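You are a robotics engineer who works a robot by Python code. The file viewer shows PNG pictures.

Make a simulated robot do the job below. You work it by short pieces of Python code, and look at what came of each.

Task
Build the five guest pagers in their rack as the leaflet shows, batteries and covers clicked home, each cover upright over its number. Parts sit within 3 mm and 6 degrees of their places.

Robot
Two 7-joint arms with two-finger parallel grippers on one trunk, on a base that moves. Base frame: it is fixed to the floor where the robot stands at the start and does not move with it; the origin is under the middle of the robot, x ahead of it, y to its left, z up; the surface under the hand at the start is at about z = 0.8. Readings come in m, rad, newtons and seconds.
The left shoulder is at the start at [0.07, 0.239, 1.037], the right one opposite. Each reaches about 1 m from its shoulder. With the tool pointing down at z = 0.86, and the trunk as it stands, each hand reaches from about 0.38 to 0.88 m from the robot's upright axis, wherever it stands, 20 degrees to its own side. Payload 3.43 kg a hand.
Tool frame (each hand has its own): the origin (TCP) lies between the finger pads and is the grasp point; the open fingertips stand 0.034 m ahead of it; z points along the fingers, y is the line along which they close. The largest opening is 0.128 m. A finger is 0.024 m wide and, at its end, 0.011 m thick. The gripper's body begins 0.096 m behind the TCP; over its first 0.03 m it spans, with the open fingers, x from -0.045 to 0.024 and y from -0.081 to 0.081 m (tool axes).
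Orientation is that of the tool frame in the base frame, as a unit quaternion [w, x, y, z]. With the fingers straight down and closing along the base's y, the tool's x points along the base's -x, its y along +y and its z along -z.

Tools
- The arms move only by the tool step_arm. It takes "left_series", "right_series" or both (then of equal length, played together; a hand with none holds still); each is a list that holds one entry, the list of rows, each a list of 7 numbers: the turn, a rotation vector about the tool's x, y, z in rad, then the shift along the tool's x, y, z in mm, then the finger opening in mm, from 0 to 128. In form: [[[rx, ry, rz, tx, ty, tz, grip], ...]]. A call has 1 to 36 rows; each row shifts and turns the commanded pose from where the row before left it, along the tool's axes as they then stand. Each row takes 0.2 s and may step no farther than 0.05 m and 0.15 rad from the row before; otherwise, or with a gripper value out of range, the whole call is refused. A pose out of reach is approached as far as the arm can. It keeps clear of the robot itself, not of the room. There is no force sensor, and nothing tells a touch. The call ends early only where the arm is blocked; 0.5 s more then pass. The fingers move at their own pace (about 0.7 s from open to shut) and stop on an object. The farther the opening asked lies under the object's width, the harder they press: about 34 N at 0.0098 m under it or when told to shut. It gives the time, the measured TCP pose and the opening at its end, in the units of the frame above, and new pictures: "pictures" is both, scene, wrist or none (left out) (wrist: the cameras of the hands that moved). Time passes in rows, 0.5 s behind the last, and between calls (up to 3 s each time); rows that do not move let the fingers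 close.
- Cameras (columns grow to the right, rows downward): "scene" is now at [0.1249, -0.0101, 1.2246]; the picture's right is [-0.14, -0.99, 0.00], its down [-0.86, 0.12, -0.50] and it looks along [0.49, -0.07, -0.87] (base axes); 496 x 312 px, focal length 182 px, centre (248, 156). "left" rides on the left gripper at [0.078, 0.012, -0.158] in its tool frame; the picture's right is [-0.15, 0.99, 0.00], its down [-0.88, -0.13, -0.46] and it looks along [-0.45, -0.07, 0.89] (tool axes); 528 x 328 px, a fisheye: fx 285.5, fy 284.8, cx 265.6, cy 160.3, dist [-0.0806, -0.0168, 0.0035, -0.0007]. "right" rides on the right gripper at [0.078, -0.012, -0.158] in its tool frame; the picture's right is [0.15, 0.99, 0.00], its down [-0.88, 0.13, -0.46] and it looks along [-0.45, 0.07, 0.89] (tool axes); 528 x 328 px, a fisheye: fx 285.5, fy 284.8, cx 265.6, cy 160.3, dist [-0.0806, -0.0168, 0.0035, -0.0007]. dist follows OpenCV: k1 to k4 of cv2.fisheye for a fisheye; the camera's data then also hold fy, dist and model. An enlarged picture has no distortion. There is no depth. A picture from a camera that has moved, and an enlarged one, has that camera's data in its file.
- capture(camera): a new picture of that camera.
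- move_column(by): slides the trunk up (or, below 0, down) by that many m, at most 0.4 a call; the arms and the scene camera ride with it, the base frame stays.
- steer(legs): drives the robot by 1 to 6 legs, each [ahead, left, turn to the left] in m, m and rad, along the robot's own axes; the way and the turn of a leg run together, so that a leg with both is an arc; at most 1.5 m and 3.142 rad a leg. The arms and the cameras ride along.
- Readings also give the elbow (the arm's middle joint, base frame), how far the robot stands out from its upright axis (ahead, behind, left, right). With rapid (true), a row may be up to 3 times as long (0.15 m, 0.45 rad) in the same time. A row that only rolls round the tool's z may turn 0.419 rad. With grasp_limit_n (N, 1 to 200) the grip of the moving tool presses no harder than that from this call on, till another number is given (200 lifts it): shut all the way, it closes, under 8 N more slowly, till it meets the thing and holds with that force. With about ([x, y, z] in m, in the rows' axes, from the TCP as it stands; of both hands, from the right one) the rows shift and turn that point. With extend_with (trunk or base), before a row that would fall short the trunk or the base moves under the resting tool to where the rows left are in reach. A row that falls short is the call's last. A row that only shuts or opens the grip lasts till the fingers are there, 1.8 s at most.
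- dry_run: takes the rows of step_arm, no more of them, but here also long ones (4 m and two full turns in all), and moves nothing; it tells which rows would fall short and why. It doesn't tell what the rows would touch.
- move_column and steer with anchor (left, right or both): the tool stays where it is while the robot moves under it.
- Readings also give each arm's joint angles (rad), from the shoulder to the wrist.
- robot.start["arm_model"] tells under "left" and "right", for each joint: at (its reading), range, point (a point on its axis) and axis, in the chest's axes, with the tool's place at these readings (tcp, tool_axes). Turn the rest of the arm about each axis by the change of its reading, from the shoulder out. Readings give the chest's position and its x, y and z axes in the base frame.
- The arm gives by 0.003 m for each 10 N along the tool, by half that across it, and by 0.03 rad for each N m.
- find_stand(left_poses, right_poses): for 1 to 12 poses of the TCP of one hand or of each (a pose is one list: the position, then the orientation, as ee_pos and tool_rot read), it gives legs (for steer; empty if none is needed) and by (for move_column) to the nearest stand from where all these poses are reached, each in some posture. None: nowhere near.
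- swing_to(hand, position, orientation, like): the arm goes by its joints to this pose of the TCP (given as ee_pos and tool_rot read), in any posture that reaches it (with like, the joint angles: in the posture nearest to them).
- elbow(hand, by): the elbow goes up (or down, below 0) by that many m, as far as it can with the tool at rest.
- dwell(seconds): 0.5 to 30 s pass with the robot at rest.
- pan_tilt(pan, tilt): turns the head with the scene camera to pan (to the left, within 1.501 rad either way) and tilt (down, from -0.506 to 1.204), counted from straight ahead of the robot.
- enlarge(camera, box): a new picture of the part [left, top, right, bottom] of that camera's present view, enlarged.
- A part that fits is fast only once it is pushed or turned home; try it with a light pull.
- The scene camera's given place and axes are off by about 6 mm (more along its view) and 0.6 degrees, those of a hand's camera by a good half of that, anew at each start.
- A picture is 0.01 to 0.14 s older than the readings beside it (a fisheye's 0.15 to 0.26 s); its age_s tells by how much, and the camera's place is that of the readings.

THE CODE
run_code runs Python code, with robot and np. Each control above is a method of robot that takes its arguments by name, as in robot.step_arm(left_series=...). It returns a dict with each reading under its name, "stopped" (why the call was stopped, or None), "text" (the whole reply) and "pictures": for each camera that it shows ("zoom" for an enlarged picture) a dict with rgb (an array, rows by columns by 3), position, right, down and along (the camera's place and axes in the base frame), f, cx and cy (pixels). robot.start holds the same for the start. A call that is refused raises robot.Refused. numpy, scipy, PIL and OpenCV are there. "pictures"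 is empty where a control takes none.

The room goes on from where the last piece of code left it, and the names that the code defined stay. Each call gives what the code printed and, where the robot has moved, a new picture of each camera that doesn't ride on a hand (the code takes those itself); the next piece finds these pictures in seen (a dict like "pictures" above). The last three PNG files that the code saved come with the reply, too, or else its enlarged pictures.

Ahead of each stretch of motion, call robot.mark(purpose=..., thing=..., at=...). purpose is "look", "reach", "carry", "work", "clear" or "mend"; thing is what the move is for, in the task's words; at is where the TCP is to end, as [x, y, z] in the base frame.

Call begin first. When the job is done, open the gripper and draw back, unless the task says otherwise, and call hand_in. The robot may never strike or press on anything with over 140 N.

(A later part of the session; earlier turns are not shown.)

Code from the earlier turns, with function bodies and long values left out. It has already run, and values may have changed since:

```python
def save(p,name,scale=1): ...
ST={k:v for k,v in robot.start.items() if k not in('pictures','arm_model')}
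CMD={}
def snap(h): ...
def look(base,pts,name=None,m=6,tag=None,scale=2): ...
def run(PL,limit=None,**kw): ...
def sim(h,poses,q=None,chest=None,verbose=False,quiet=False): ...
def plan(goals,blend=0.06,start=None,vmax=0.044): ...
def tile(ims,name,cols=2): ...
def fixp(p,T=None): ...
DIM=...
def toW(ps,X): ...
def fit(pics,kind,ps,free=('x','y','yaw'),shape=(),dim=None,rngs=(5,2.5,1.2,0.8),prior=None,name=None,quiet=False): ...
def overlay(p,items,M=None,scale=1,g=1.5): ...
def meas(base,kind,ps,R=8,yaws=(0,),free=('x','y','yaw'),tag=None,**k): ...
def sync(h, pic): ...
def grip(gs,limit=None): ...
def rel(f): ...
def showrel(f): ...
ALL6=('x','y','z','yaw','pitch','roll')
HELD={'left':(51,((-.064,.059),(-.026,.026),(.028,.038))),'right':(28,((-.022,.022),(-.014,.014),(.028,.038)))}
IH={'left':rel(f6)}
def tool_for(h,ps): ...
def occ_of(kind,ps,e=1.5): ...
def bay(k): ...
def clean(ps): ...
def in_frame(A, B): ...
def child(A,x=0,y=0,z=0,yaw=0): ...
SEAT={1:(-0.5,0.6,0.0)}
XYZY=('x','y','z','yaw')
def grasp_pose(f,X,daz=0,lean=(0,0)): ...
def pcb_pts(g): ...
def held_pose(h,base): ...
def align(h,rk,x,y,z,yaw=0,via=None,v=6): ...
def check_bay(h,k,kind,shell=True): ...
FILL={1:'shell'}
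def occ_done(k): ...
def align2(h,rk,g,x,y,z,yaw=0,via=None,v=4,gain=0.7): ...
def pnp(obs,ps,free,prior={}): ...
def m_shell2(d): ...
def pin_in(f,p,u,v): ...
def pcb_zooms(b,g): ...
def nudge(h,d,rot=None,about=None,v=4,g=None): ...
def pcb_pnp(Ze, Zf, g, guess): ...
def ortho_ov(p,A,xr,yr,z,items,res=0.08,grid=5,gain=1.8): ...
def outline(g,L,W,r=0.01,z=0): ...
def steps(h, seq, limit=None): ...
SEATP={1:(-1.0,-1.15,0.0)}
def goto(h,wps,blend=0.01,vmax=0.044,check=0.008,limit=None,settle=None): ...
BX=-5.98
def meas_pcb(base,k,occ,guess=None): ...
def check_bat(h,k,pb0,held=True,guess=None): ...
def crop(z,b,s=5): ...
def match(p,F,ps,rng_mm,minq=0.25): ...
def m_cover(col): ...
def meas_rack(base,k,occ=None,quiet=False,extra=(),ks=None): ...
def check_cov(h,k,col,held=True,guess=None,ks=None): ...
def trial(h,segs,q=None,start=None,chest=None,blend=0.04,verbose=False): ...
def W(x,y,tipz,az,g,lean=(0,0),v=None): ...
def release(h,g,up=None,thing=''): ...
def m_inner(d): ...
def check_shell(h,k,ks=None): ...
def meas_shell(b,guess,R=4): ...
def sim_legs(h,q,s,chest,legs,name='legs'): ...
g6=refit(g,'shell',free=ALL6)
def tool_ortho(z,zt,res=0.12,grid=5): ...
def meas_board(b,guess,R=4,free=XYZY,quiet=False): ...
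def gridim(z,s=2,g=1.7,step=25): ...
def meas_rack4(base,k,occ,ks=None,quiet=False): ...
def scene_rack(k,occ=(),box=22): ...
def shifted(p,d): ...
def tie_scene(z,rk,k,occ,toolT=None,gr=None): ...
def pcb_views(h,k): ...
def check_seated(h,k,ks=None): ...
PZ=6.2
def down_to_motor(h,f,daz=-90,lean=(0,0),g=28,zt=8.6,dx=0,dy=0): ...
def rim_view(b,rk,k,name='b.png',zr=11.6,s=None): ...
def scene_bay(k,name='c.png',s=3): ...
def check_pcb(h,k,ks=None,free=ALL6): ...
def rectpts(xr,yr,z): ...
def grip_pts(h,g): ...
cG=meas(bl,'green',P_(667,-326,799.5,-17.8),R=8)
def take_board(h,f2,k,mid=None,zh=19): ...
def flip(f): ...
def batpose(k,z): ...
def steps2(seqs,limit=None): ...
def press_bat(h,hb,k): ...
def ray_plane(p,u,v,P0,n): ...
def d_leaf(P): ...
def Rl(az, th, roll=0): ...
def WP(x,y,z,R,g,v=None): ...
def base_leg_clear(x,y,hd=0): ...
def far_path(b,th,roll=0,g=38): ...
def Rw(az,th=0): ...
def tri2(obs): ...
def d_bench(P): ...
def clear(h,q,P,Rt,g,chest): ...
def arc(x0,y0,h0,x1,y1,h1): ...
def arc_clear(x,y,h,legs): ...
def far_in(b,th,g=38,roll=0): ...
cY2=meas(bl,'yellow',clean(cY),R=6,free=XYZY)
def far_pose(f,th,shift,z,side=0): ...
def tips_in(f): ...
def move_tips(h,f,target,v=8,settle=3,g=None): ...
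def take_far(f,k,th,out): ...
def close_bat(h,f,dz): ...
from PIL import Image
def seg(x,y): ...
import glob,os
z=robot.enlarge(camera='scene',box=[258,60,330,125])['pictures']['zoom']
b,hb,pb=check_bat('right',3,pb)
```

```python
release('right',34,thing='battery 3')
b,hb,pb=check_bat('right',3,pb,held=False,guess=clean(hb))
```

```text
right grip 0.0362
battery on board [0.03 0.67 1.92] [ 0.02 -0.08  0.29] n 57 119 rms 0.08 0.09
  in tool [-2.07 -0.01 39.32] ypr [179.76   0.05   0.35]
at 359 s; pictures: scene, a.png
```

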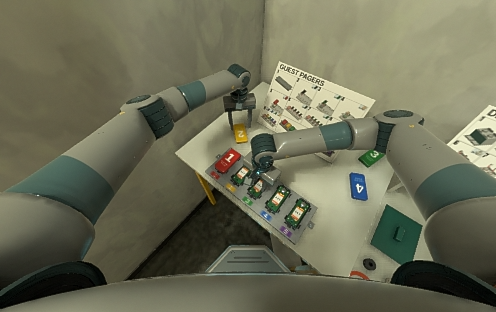

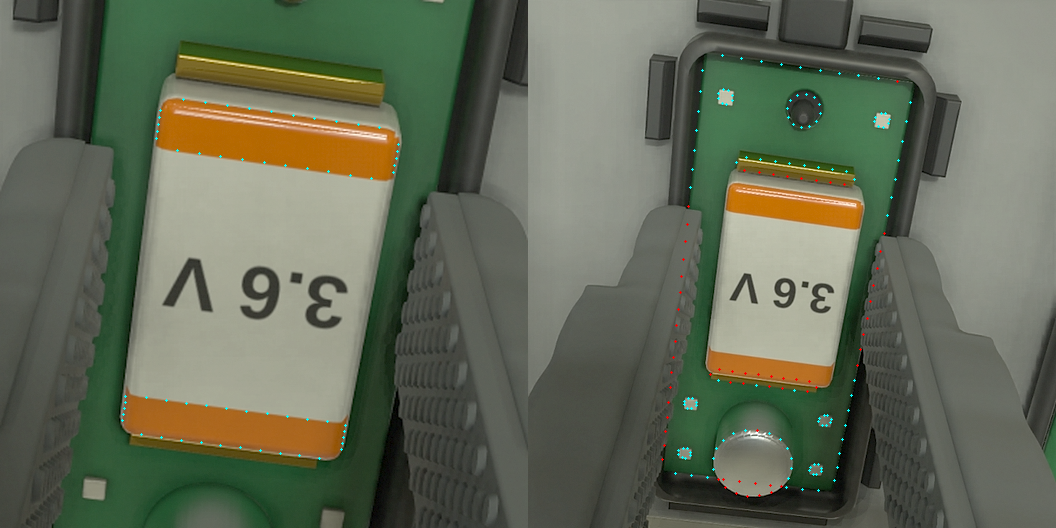

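```python
e=press_bat('right',hb,3); print('give',e)
```

```text
right err mm [-1.3 -0.8 10.9] deg [-0.16  0.01  0.07] grip 0.004 elbow [0.429, -0.267, 1.1635] q [1.14, 0.408, -1.747, 2.011, -2.08, 1.443, -0.773]
give 10.91386046091014
at 363 s; pictures: scene
```

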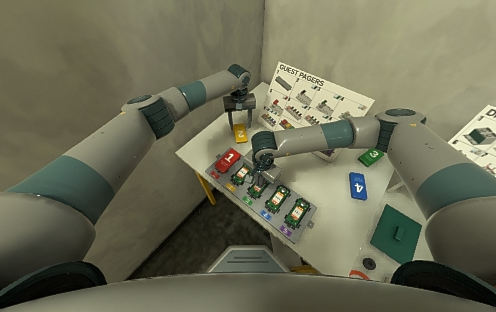

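```python
robot.mark(purpose='clear',thing='battery 3',at=[float(v) for v in CMD['right'][0]+[0,0,0.044]])
r=steps('right',[((0,0,16),None,2),((0,0,28),None,2,72),((0,0,0),None,1,72)])
b,hb,pb=check_bat('right',3,pb,held=False,guess=clean(hb)); save(b,'b.png',2); FILL[3]='bat'
b3=b
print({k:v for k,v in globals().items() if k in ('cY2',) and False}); print(clean(cY2))
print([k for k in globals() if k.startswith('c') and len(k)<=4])
```

```text
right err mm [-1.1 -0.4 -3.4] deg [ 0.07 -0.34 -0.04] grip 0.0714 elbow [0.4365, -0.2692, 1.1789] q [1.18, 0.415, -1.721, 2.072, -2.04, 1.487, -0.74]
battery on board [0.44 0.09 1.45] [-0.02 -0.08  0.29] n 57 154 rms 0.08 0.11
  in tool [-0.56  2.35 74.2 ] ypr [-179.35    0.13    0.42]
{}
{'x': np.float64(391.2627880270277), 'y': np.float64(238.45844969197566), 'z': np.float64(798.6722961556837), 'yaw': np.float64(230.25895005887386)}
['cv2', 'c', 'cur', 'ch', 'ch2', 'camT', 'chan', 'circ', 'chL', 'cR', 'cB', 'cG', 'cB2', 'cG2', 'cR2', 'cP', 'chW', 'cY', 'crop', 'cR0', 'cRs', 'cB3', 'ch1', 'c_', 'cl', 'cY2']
at 365 s; pictures: scene, a.png, b.png
```

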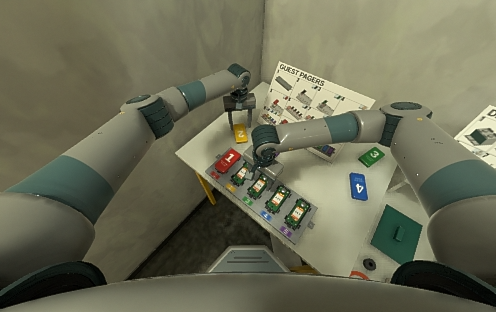

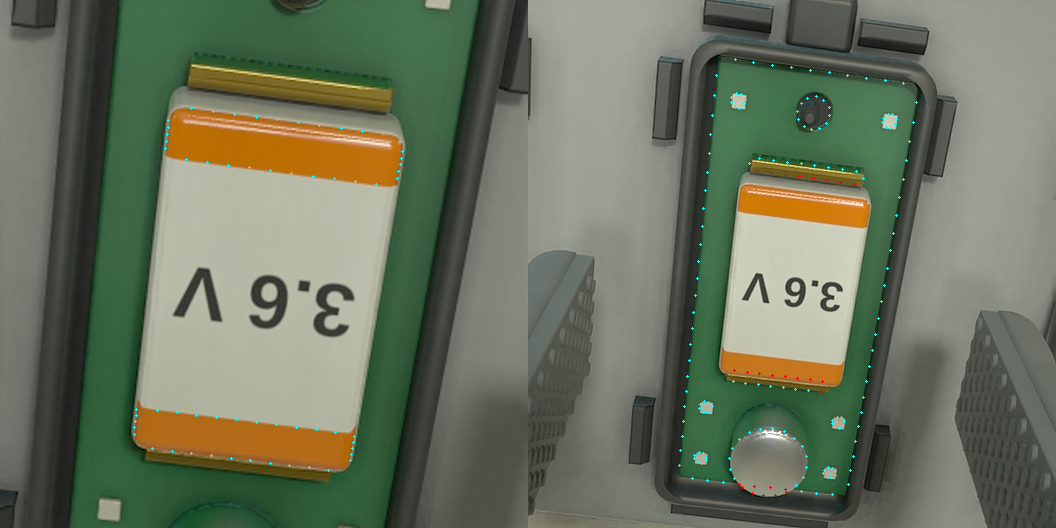

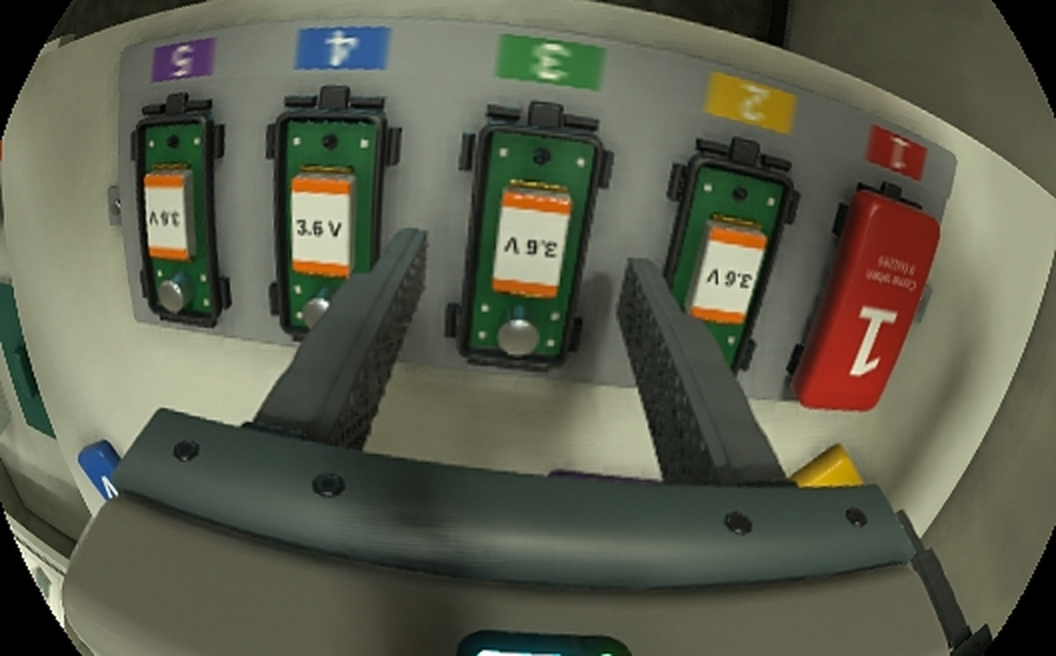

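```python
print(DIM); print(SEAT,SEATP)
for n in ['cG','cG2','cB','cB2','cB3','cP','cY']:
    try: print(n,{k:round(float(v),1) for k,v in clean(globals()[n]).items()})
    except Exception as e: print(n,e)
```

```text
{'shell': {'L': 109.4, 'W': 50.9, 'H': 11, 'r': 5.8, 'rb': 2, 'rt': 1, 'tl': 11.1, 'tw': 13.4, 'th': 4}, 'bat': {'L': 43.4, 'W': 27.4, 'H': 10, 'a': 15.95, 'e': 1.0}, 'pcb': {'L': 100, 'W': 42, 'H': 1.6, 'p1': -42.0, 'p2': 29.8, 'p3': 43.8, 'py': 16.0, 'ps': 2.85, 'mx': 36.0, 'mr': 9.0, 'mh': 14.2, 'hx': -41.5, 'hr': 3.4, 'c1': -30.5, 'c2': 18.55, 'ct': 2.75, 'cw': 24.2, 'ch': 6.6}, 'cover': {'L': 116.3, 'W': 58, 'H': 18.3, 'r': 8, 'rb': 0.3, 'rt': 4.6}, 'red': {'L': 116.3, 'W': 58, 'H': 18.3, 'r': 8, 'rb': 0.3, 'rt': 4.6}, 'yellow': {'L': 116.3, 'W': 58, 'H': 18.3, 'r': 8, 'rb': 0.3, 'rt': 4.6}, 'green': {'L': 116.3, 'W': 58, 'H': 18.3, 'r': 8, 'rb': 0.3, 'rt': 4.6}, 'blue': {'L': 116.3, 'W': 58, 'H': 18.3, 'r': 8, 'rb': 0.3, 'rt': 4.6}, 'purple': {'L': 116.3, 'W': 58, 'H': 18.3, 'r': 8, 'rb': 0.3, 'rt': 4.6}, 'rack': {'bays': (1, 2, 3), 'ref': 1, 'pitch': 90.0, 'gx1': 40.0, 'gx2': -40.0, 'gl': np.float64(15.884154395357317), 'gy': np.float64(29.092794074844456), 'gt': np.float64(4.87596535571388), 'gh': np.float64(5.617384783085801), 'gs': np.float64(3.506305613319146), 'ex': np.float64(58.41811191250689), 'el': np.float64(39.66514881360981), 'ny': np.float64(16.062876892682368), 'nl': np.float64(13.400530290080999), 'dx': np.float64(30.22466329833961), 'dr': np.float64(3.031947424299695), 'lx0': np.float64(-92.72620377898855), 'lx1': np.float64(-73.40983946893927), 'lw': np.float64(41.43110665921702), 'lz0': np.float64(0.23584633719050188), 'lz1': np.float64(0.29969949248103583)}, 'shell2': {'L': 109.4, 'W': 50.9, 'H': 11.0, 'r': 5.8, 'rb': 2, 'rt': 1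, 'tl': 11.1, 'tw': 13.4, 'th': 4, 'Li': 104.0, 'Wi': 44.7, 'ri': 3.0, 'di': 0.3}, 'inner': {'Li': 103.6, 'Wi': 44.1, 'ri': 3, 'Hi': 11, 'L': 109.4, 'W': 50.9, 'H': 11.5}}
{1: (0.1, -1.1, 0.0), 5: (0.15, 0.5, 0.0), 4: (0.15, -0.1, 0.25), 3: (0.6, -1.15, 0.1), 2: (0.3, 0.4, 0.3)} {1: (-1.0, -1.15, 0.0), 2: (0.2, 0.4, 0), 3: (-0.5, -1.2, -0.6), 4: (0.7, 0.4, 0.3), 5: (0.0, 0.0, 0.2)}
cG {'x': 666.7, 'y': -323.5, 'z': 799.5, 'yaw': -17.2}
cG2 {'x': 665.4, 'y': -324.5, 'z': 800.5, 'yaw': -17.7}
cB {'x': 485.6, 'y': -333.6, 'z': 798.7, 'yaw': 207.2}
cB2 {'x': 486.7, 'y': -333.3, 'z': 800.5, 'yaw': 207.3}
cB3 {'x': 484.2, 'y': -332.3, 'z': 800.0, 'yaw': 207.4}
cP {'x': 397.6, 'y': 77.4, 'z': 800.5, 'yaw': 87.0}
cY {'x': 390.7, 'y': 237.5, 'z': 798.7, 'yaw': 230.3}
at 365 s; pictures: none, as the robot has not moved
```

```python
b=snap('right')
rk=meas_rack4(b,3,occ_of('shell',bay(3))+occ_done(3))
for k in (2,3,4):
    rkk=child(rk,0,-90*(k-3),0,0)
    bb=dict(b); bb['occ']=occ_of('bat',child(rkk,BX+SEATP[k][0],SEATP[k][1],PZ+1.6,0),.5)
    pk=meas_board(bb,child(rkk,*SEATP[k][:2],PZ,SEATP[k][2]),R=2,quiet=True)
    t,a=in_frame(rkk,pk); print(k,t.round(2),a.round(2),pk['n'],round(pk['rms'],2))
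rim_view(b,rk,3,'b.png')
rk['img'].save('a.png')
```

```text
rack {'x': 224.42, 'y': -14.76, 'z': 816.23, 'yaw': -0.07, 'n': 392.0, 'rms': 0.1} of 420 {}
2 [ 0.99 -0.07  5.29] [-0.01  0.    0.  ] 75 0.16
3 [-0.37  2.28  5.36] [0.13 0.   0.  ] 156 0.1
4 [1.12 1.35 5.32] [0.38 0.   0.  ] 98 0.14
at 365 s; pictures: b.png, a.png
```

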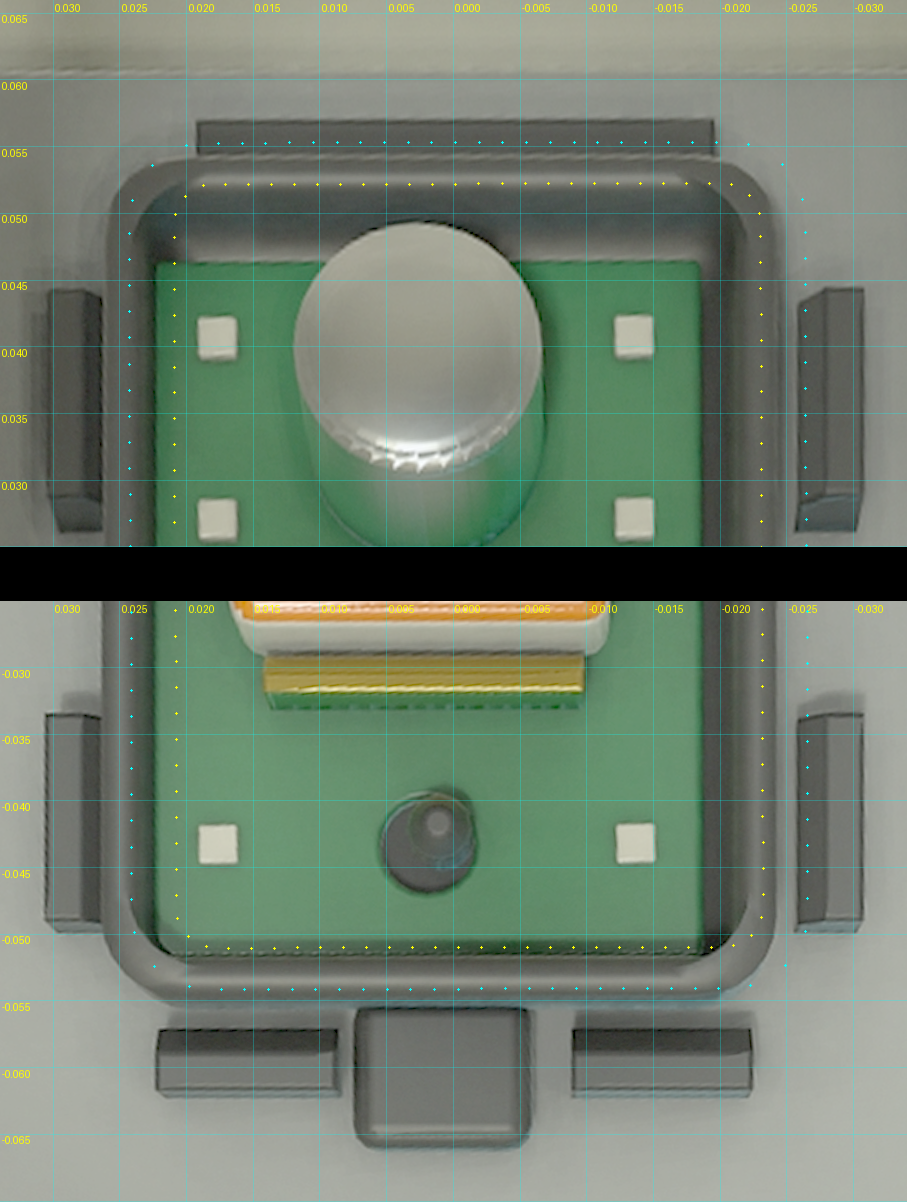

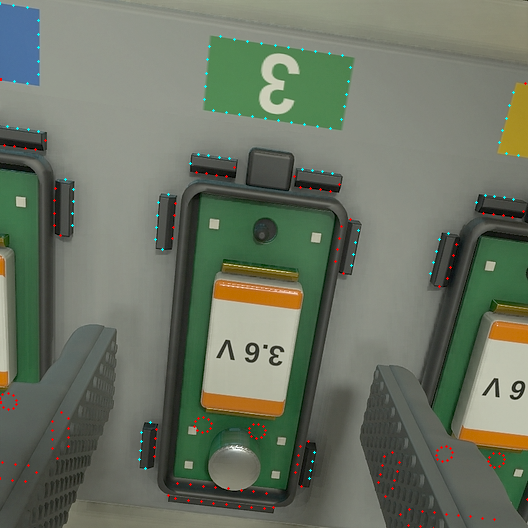

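```python
SEAT[3]=(-0.3,1.0,0.1); SEATP[3]=(-0.4,2.2,0.1)
rim_view(b,child(rk,0,90,0,0),2,'a.png',zr=11.2)
rim_view(b,child(rk,0,-90,0,0),4,'b.png',zr=11.2)
```

```text
at 365 s; pictures: a.png, b.png
```

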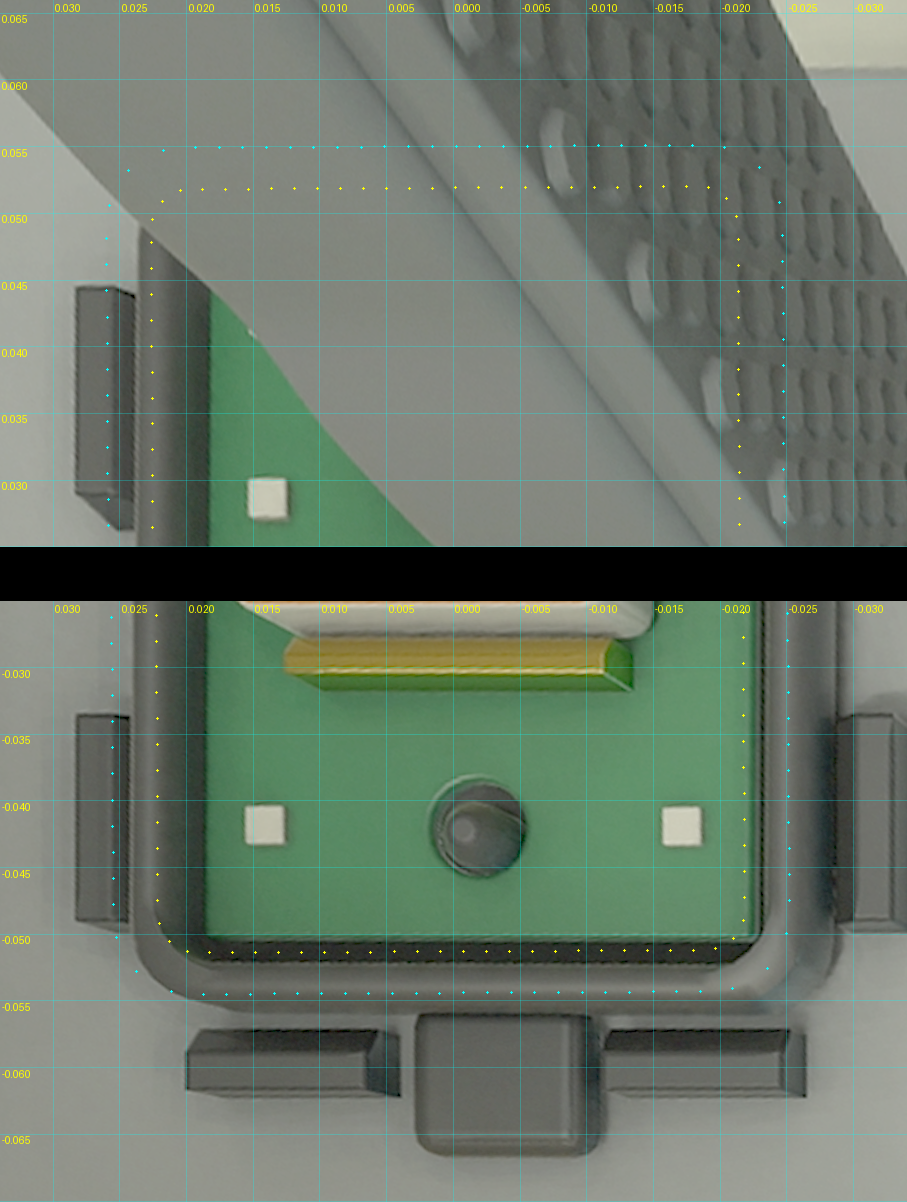

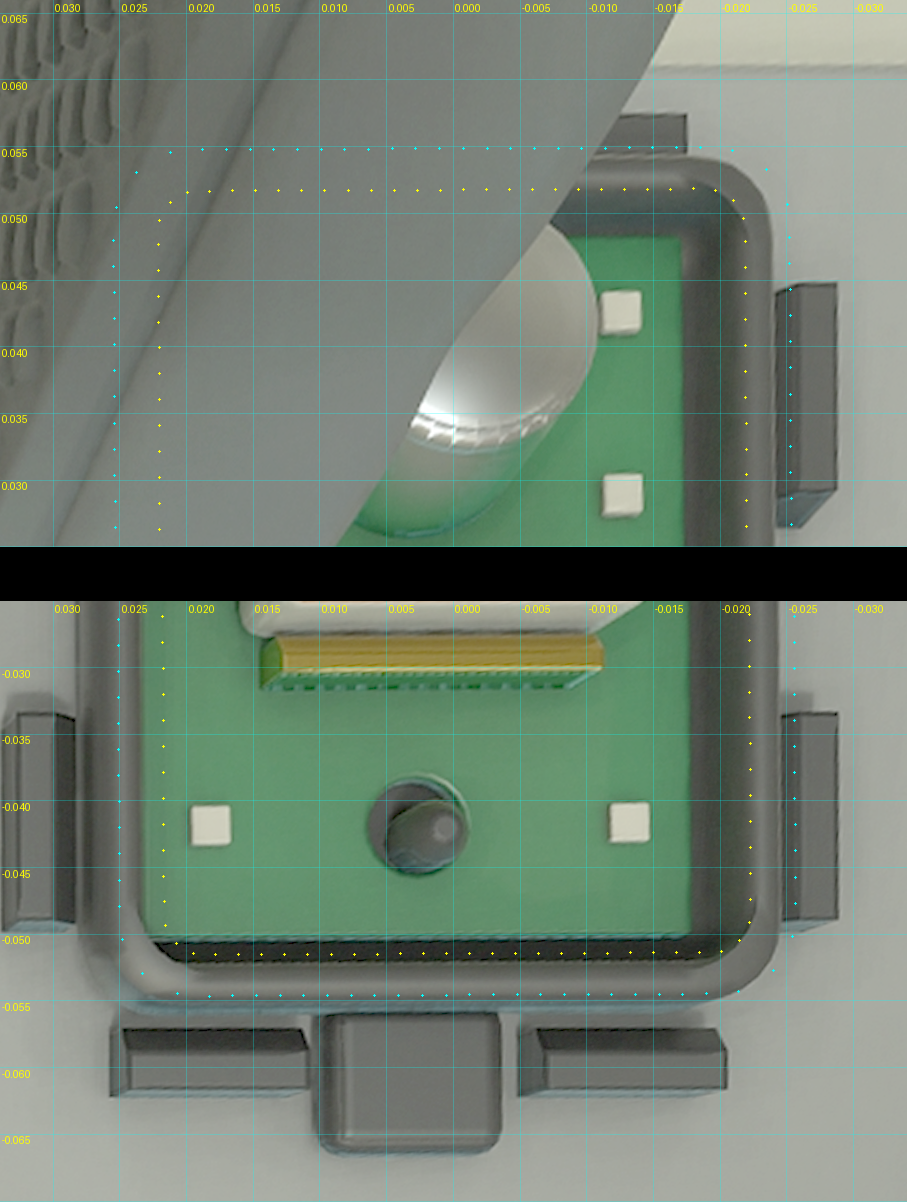

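```python
SEAT[2]=(-0.55,-1.1,0.0); SEAT[4]=(-0.55,1.05,0.1)
rim_view(b,child(rk,0,-180,0,0),5,'a.png',zr=11.0)
bl=snap('left'); fy=meas(bl,'yellow',clean(cY2),R=3,free=XYZY); showrel(fy); print(tips_in(fy)); fy['img'].save('b.png')
P,R,g=CMD['right']
wR=[(P+[0.01,-0.02,0.012],R,72,None),W(480,-270,885,170,72),W(640,-320,870,163,72),W(666,-324,852,162.6,72,v=20)]
trial('right',[('to green',wR),('down',[W(666,-324,804,162.6,72)])])
```

```text
yellow {'x': 391.48, 'y': 237.55, 'z': 797.89, 'yaw': 230.38, 'n': 89.0, 'rms': 0.12} of 112 {}
  in tool [-3.2   2.39 91.84] ypr [ 0.4  -0.13  0.06]
[ 3.349   2.4228 57.8262]
to green: right 16 rows; min {'back': 115, 'left': 410, 'leafA': 91, 'leafG': 40, 'table': 200, 'bench': 61} err 0.0000 limit 0.33 end q [ 1.24  1.12 -1.68  1.33 -1.62  1.15 -1.92] sw 105 elbow [ 0.453 -0.548  1.264]
down: right 3 rows; min {'back': 115, 'left': 704, 'leafA': 78, 'leafG': 57, 'table': 152, 'bench': 62} err 0.0000 limit 0.87 end q [ 1.17  1.05 -1.69  1.23 -1.61  1.06 -1.96] sw 108 elbow [ 0.454 -0.529  1.24 ]
at 365 s; pictures: a.png, b.png
```

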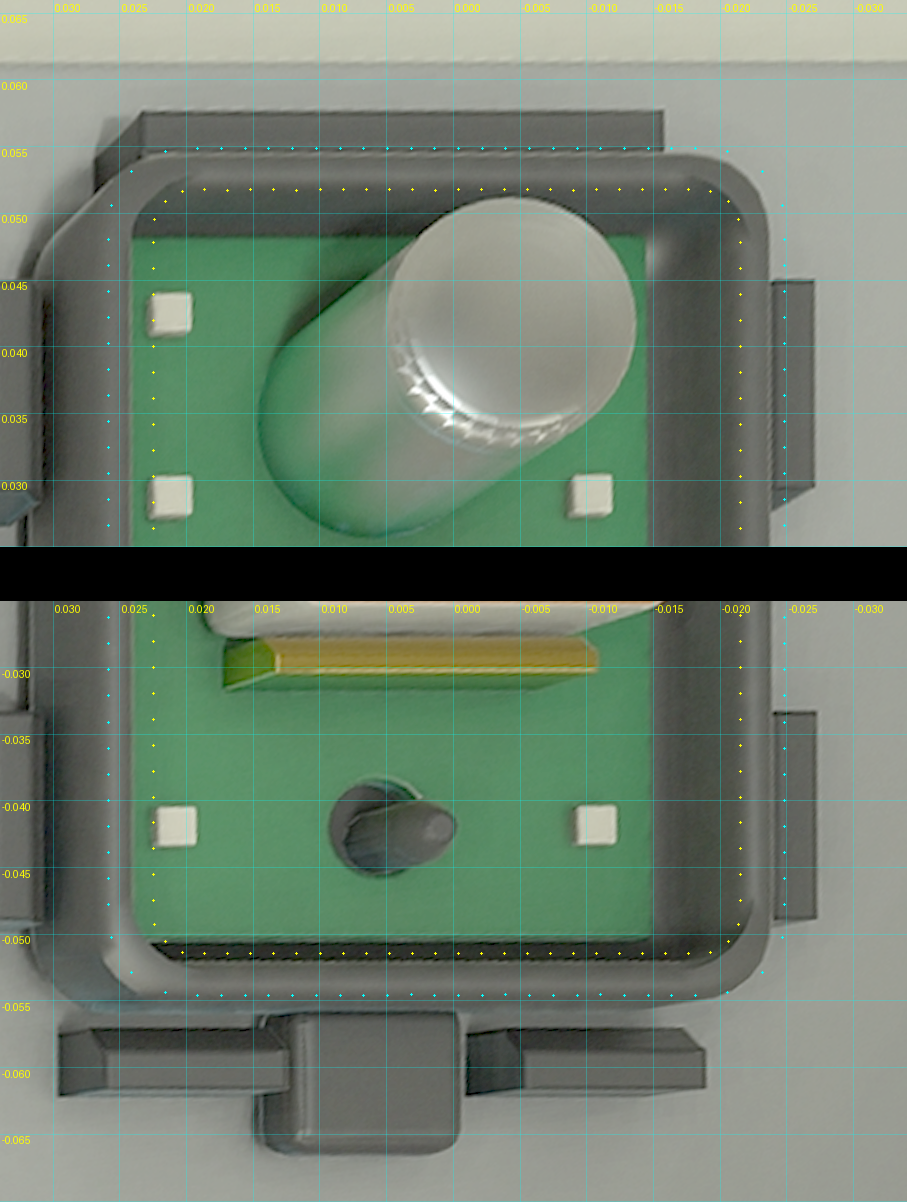

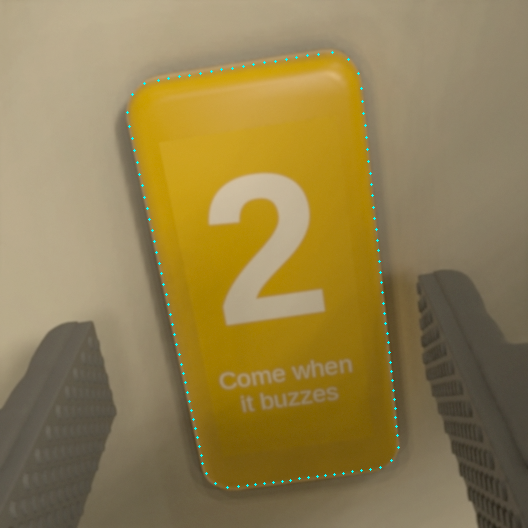

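```python
SEAT[5]=(-0.4,1.0,0.0)
sync('left',fy['pic'])
Pg,Rg=grasp_pose(fy,[0,0,7.0])
Pl=CMD['left'][0]
wL=[(np.array([Pg[0],Pg[1],Pl[2]-0.02]),Rg,72,15),(Pg,Rg,72,12)]
PL=plan({'left':wL,'right':wR},0.04)
for h in PL: sim(h,PL[h])
robot.mark(purpose='reach',thing='yellow cover (left hand), green cover (right hand)',at=[float(v) for v in Pg])
for h in PL: PL[h]+=[PL[h][-1]]*2
r=run(PL)
bl=snap('left'); fy=meas(bl,'yellow',clean(fy),R=3,free=XYZY); showrel(fy); print(tips_in(fy))
br=snap('right'); fg=meas(br,'green',clean(cG),R=6,free=XYZY); showrel(fg); print(tips_in(fg))
tile([fy['img'],fg['img']],'a.png')
```

```text
left 16 rows; min {'back': 373, 'left': 118, 'leafA': 169, 'leafG': 64, 'table': 153, 'bench': 640} err 0.0000 limit 0.47 end q [ 1.13  0.06 -1.39  0.8  -2.    1.37 -2.21] sw 72 elbow [0.062 0.224 1.157]
right 16 rows; min {'back': 115, 'left': 410, 'leafA': 91, 'leafG': 40, 'table': 200, 'bench': 61} err 0.0000 limit 0.33 end q [ 1.24  1.12 -1.68  1.33 -1.62  1.15 -1.92] sw 105 elbow [ 0.453 -0.548  1.264]
left err mm [-1.8  1.2  0.7] deg [ 0.16  0.2  -0.07] grip 0.0717 elbow [0.0592, 0.2262, 1.1597] q [1.129, 0.073, -1.396, 0.812, -1.991, 1.367, -2.204]
right err mm [-0.6 -0.7 -2.1] deg [-0.15 -0.21  0.38] grip 0.0714 elbow [0.4508, -0.552, 1.2635] q [1.244, 1.119, -1.681, 1.342, -1.632, 1.14, -1.911]
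yellow {'x': 389.58, 'y': 238.82, 'z': 797.47, 'yaw': 230.23, 'n': 81.0, 'rms': 0.16} of 112 {}
  in tool [-0.38 -0.23 41.36] ypr [-0.07  0.03  0.23]
[ 0.3749 -0.1997  7.3649]
green {'x': 668.06, 'y': -326.09, 'z': 797.6, 'yaw': -17.76, 'n': 94.0, 'rms': 0.08} of 112 {}
  in tool [-1.96 -0.92 86.59] ypr [179.27   0.29   0.03]
[-2.2371  0.9216 52.5825]
at 369 s; pictures: scene, a.png
```

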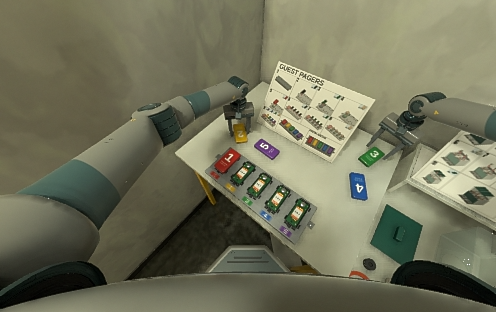

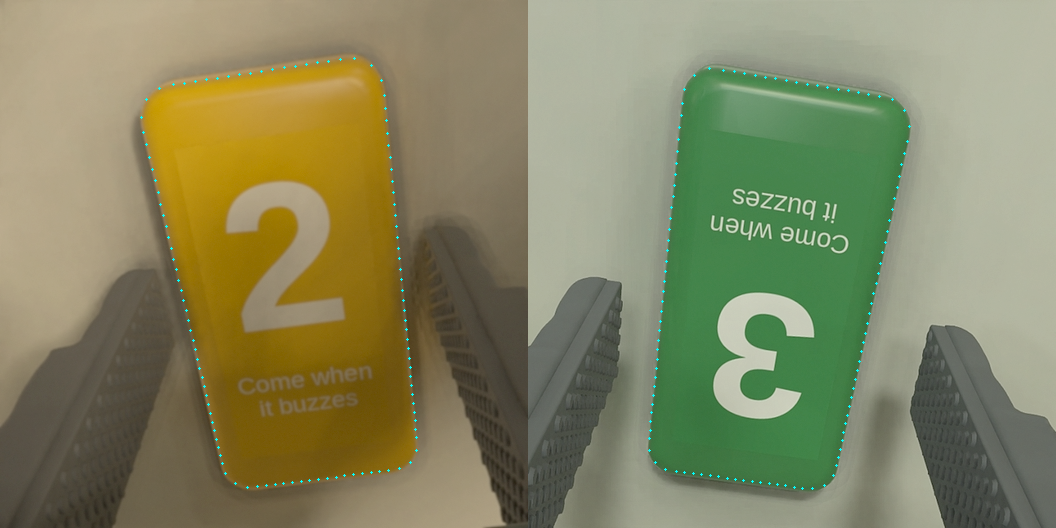

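```python
def close_cov(h,f,col,dz,flipit=False):
    r=steps(h,[((0,0,dz),None,1),((0,0,0),None,3,0)],limit=30)
    if ST[h+'_grip_width']>0.059: grip({h:0})
    assert 0.055<ST[h+'_grip_width']<0.059
    b=snap(h); g=meas(b,col,clean(f),R=2,free=XYZY); showrel(g); g['img'].save('b.png')
    IH[h]=rel(g); HELD[h]=(58,((-.06,.058),(-.029,.029),(.019,.038))); sync(h,g['pic']); return g
gy=close_cov('left',fy,'yellow',-1.0)
def covpose(k,z): return child(bay(k),SEAT[k][0],SEAT[k][1],z,SEAT[k][2])
Pt,Rt=tool_for('left',covpose(2,24)); Ph,_=tool_for('left',covpose(2,42))
P,R,g=CMD['left']
wL=[(P+[0,0,0.03],R,0,20),W(370,200,865,-100,0),W(300,120,865,-40,0),(Ph,Rt,0,None),(Pt,Rt,0,12)]
trial('left',[('carry',wL)],blend=0.03); print(Pt)
```

```text
left err mm [-2.9 -0.4 -0.5] deg [0.06 0.41 0.03] grip 0.0579 elbow [0.0574, 0.2263, 1.1594] q [1.127, 0.072, -1.396, 0.808, -1.99, 1.367, -2.206]
yellow {'x': 388.41, 'y': 238.11, 'z': 798.32, 'yaw': 230.6, 'n': 69.0, 'rms': 0.11} of 85 {}
  in tool [-0.11  0.06 39.29] ypr [0.22 0.19 0.35]
carry: left 20 rows; min {'back': 375, 'left': 72, 'leafA': 177, 'leafG': 68, 'table': 167, 'bench': 545} err 0.0000 limit 0.36 end q [ 0.99  0.34 -1.44  1.83 -2.11  1.62  0.75] sw 70 elbow [-0.043  0.286  1.112]
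[0.2232 0.0752 0.8778]
at 371 s; pictures: scene, b.png
```

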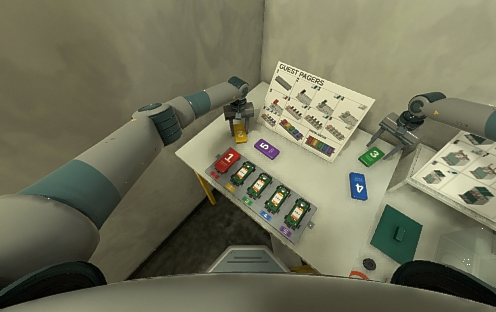

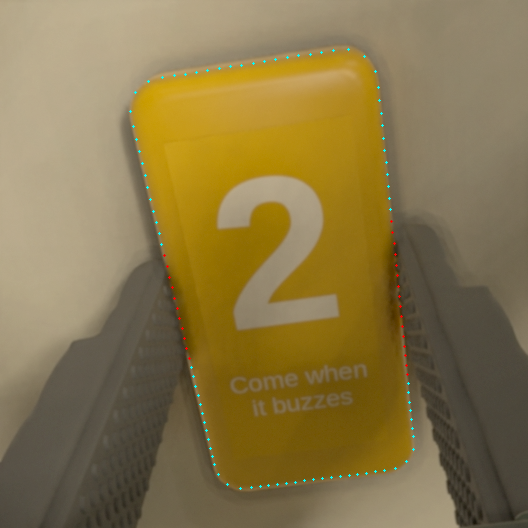

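```python
robot.mark(purpose='carry',thing='yellow cover onto pager 2',at=[float(v) for v in Pt])
Pt,Rt=tool_for('left',covpose(2,25))
wL[-1]=(Pt,Rt,0,12)
r=goto('left',wL,blend=0.03,vmax=0.04)
b,g,rk=check_cov('left',2,'yellow')
rk4=meas_rack4(b,2,occ_of('yellow',g)+occ_of('shell',bay(2))+occ_done(2)); print('level fit',[v.round(2) for v in in_frame(rk4,g)])
save(b,'b.png',2)
```

```text
left err mm [ 0.7  0.9 -1.5] deg [ 0.12 -0.27 -0.35] grip 0.0579 elbow [-0.0599, 0.2649, 1.0726] q [0.864, 0.318, -1.281, 1.84, -2.217, 1.745, 0.663]
yellow in bay 2 [-1.43 -0.31 24.21] [-0.08 -0.37 -0.27] n 60 rms 0.13 | rack [np.float64(224.6), np.float64(75.7), np.float64(815.4)] n 129 rms 0.18
  in tool [ 0.09  0.13 38.23] ypr [0.13 0.19 0.35]
rack {'x': 224.43, 'y': 75.8, 'z': 814.79, 'yaw': -0.25, 'n': 133.0, 'rms': 0.22} of 167 {}
level fit [array([-1.2 , -0.62, 24.87]), array([-0.14, -0.26,  0.12])]
at 376 s; pictures: scene, a.png, b.png
```

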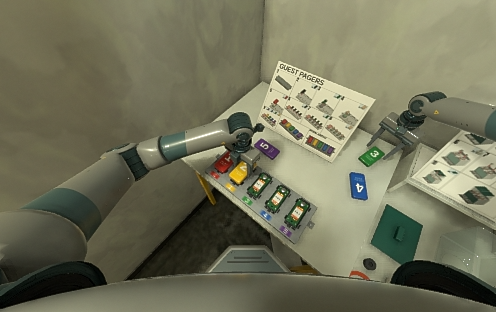

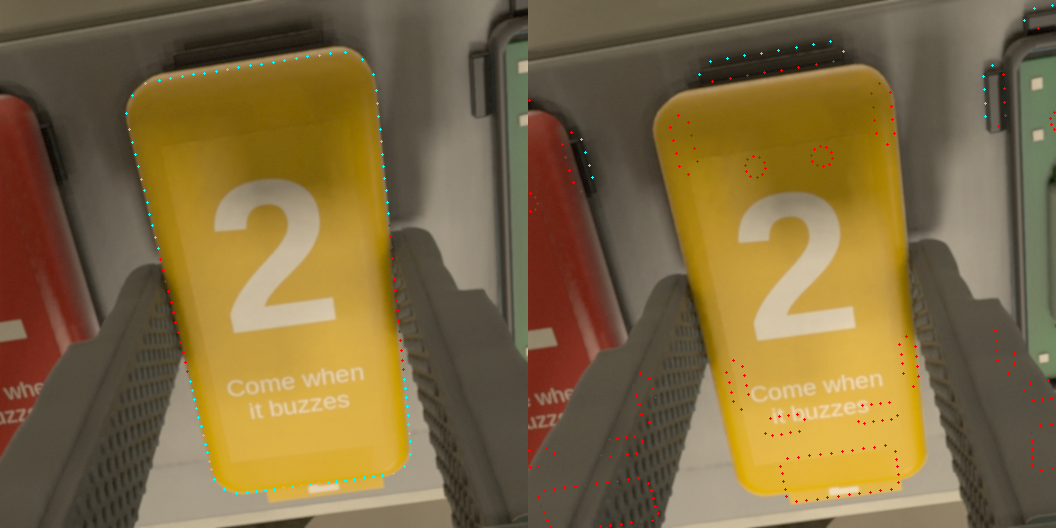

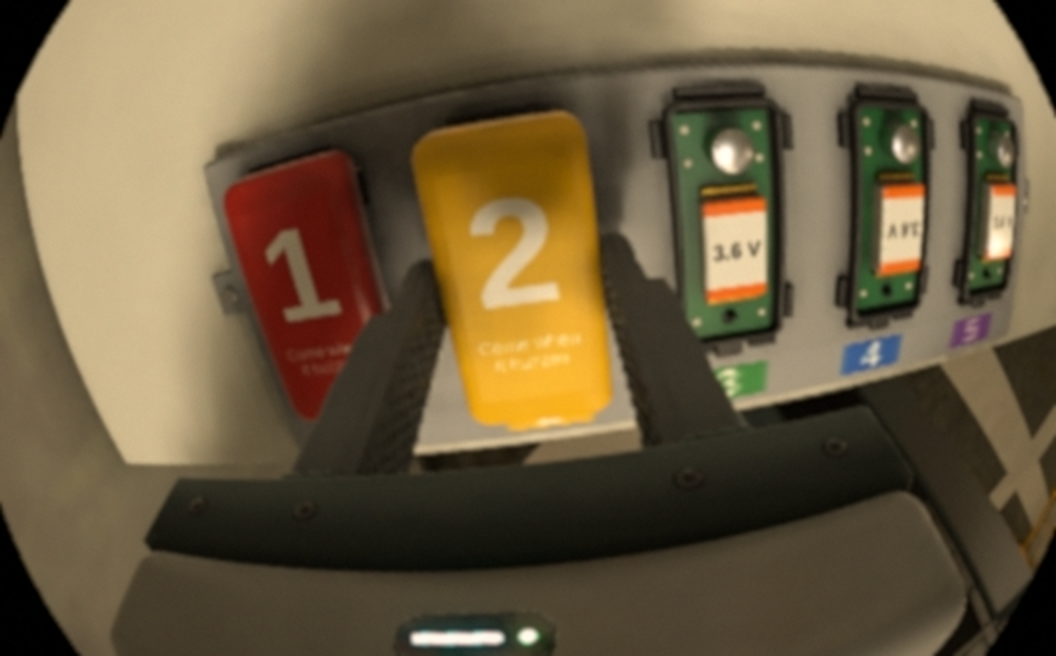

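```python
def cov_vs_boards(b,g,k,js):
    out=[]
    for j in js:
        bj=bay(j); bb=dict(b); bb['occ']=occ_of('bat',child(bj,BX+SEATP[j][0],SEATP[j][1],PZ+1.6,0),.5)+occ_of('yellow',g)
        pk=meas_board(bb,child(bj,*SEATP[j][:2],PZ,SEATP[j][2]),R=4,quiet=True)
        print(' board',j,{c:round(float(pk[c]),2) for c in ('x','y','z','yaw')},pk['n'],round(pk['rms'],2),'-> bay',k,'at x %.2f y %.2f'%(pk['x']-SEATP[j][0],pk['y']-SEATP[j][1]-90*(k-j)))
        out.append(pk)
    print(' cover',{c:round(float(g[c]),2) for c in ('x','y','z','yaw')})
    return out
o=cov_vs_boards(b,g,2,[3,4])
bf=fixp(b); z=fixp(look(bf,toW(g,[[x,y,c] for x in (35,70) for y in (-36,36) for c in (-20,18)]),m=1))
I=overlay(z,[('yellow',g,DIM['yellow'])]); I2=Image.fromarray((255*(z['rgb']/255.)**0.6).astype(np.uint8))
tile([I,I2],'a.png',1)
```

```text
board 3 {'x': 222.85, 'y': -12.02, 'z': 819.7, 'yaw': -0.05} 147 0.1 -> bay 2 at x 223.25 y 75.78
 board 4 {'x': 224.36, 'y': -102.76, 'z': 819.7, 'yaw': 0.33} 102 0.18 -> bay 2 at x 223.66 y 76.84
 cover {'x': 223.22, 'y': 75.19, 'z': 839.66, 'yaw': -0.39}
at 376 s; pictures: a.png
```

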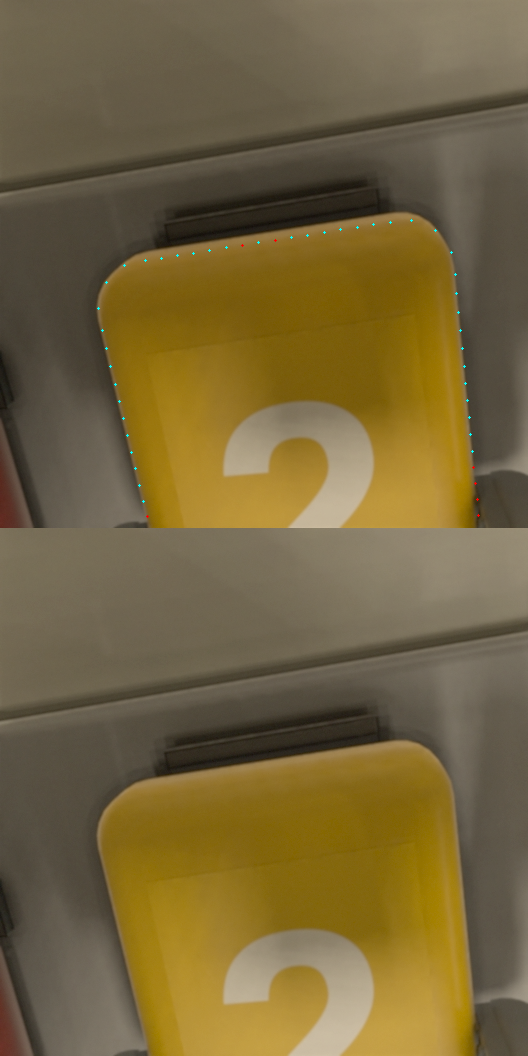

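```python
r=steps('left',[((-0.3,-0.2,-10.0),(0,0,0.3),3),((0,0,0),None,2)])
b,g,rk=check_cov('left',2,'yellow')
o=cov_vs_boards(b,g,2,[3,4])
```

```text
left err mm [-1.   1.5 -0.6] deg [ 0.12 -0.27 -0.08] grip 0.0579 elbow [-0.0634, 0.2596, 1.0713] q [0.853, 0.319, -1.288, 1.826, -2.231, 1.73, 0.663]
yellow in bay 2 [-1.58 -0.57 14.68] [ 0.29 -0.18 -0.39] n 69 rms 0.09 | rack [np.float64(223.4), np.float64(76.9), np.float64(815.5)] n 127 rms 0.16
  in tool [ 0.08  0.11 38.24] ypr [0.16 0.19 0.35]
 board 3 {'x': 221.88, 'y': -11.12, 'z': 818.95, 'yaw': 0.06} 137 0.13 -> bay 2 at x 222.28 y 76.68
 board 4 {'x': 223.45, 'y': -101.61, 'z': 819.31, 'yaw': 0.29} 105 0.19 -> bay 2 at x 222.75 y 77.99
 cover {'x': 221.79, 'y': 76.23, 'z': 830.19, 'yaw': 0.11}
at 377 s; pictures: scene, a.png
```

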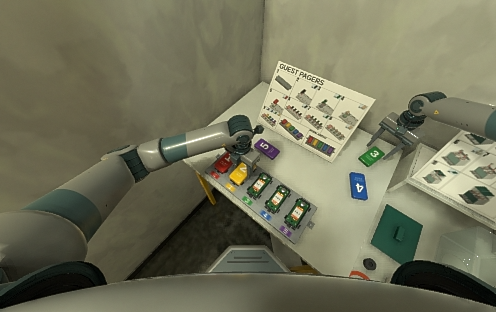

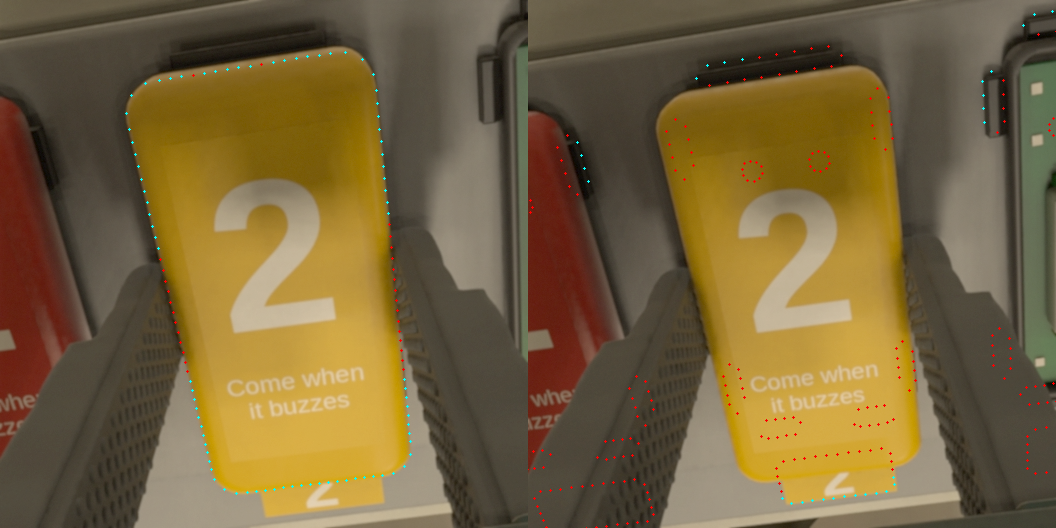

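```python
r=steps('left',[((0.2,-0.3,-9.0),None,4),((0,0,0),None,2)])
b,g,rk=check_cov('left',2,'yellow')
o=cov_vs_boards(b,g,2,[3])
g6=fit(g['pic'],'yellow',clean(g),free=ALL6,rngs=(1.5,1,.8)); showrel(g6)
```

```text
left err mm [-0.3  1.1  1.7] deg [ 0.12 -1.07 -0.19] grip 0.0579 elbow [-0.0672, 0.2613, 1.0684] q [0.843, 0.323, -1.293, 1.822, -2.248, 1.709, 0.658]
yellow in bay 2 [ 0.55 -1.3  10.78] [ 0.77 -0.93 -0.28] n 58 rms 0.16 | rack [np.float64(224.9), np.float64(76.8), np.float64(814.7)] n 135 rms 0.14
  in tool [ 2.1   0.35 36.01] ypr [0.67 0.18 0.36]
 board 3 {'x': 223.54, 'y': -11.16, 'z': 818.67, 'yaw': 0.07} 127 0.13 -> bay 2 at x 223.94 y 76.64
 cover {'x': 225.41, 'y': 75.45, 'z': 825.5, 'yaw': 0.59}
yellow {'x': 225.37, 'y': 75.18, 'z': 825.51, 'yaw': 0.63, 'pitch': -0.62, 'roll': -1.5, 'n': 67.0, 'rms': 0.1} of 75 {}
Traceback (most recent call last):
  File "code239", line 4, in <module>
    g6=fit(g['pic'],'yellow',clean(g),free=ALL6,rngs=(1.5,1,.8)); showrel(g6)
                                                                  ~~~~~~~^^^^
  File "code43", line 19, in showrel
    t,Rr=rel(f); print('  in tool',(t*1000).round(2),'ypr',(Rot.from_euler('x',180,degrees=True).inv()*Rr).as_euler('ZYX',degrees=True).round(2))
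         ~~~^^^
  File "code43", line 17, in rel
    P,R=f['pic']['T']; return R.inv().apply(pP(f)-P),R.inv()*pR(f)
        ~^^^^^^^
KeyError: 'pic'
at 378 s; pictures: scene, a.png
```

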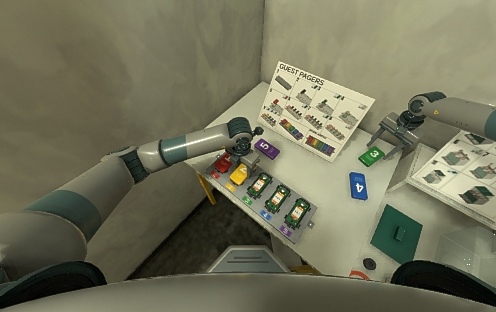

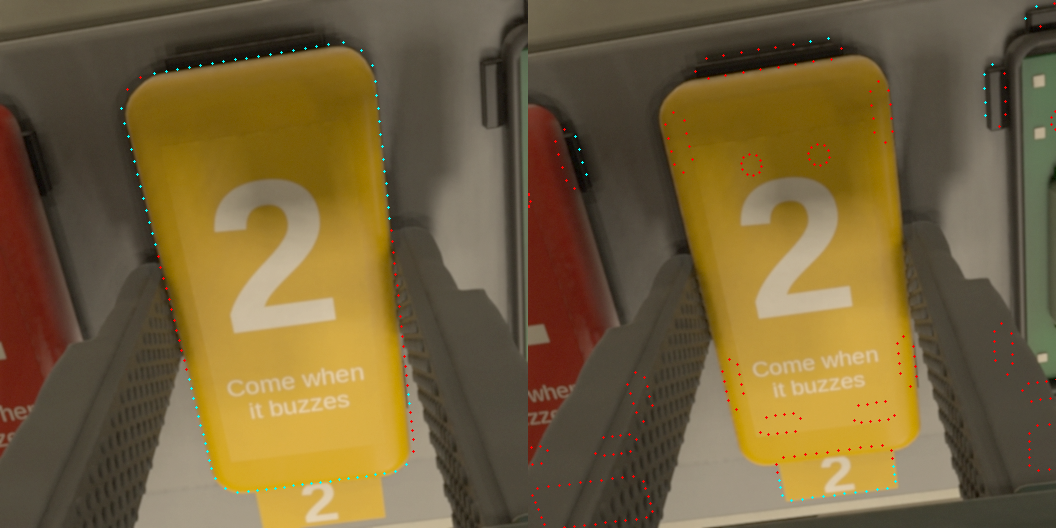

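```python
gh=held_pose('left',b); 
IH['left']=(np.array([0.08,0.11,38.24])/1000,IH['left'][1]); gh=held_pose('left',b)
print([v.round(2) for v in in_frame(rk,gh)])
scene_bay(2)
bf=fixp(b); z=fixp(look(bf,toW(g,[[x,y,c] for x in (35,70) for y in (-36,36) for c in (-10,18)]),m=1))
I2=Image.fromarray((255*(z['rgb']/255.)**0.5).astype(np.uint8)).resize((1056,int(1056*z['rgb'].shape[0]/z['rgb'].shape[1])),Image.BICUBIC); I2.save('a.png')
```

```text
[array([-1.42, -1.09,  8.51]), array([ 0.32, -0.93, -0.28])]
at 378 s; pictures: c.png, a.png
```

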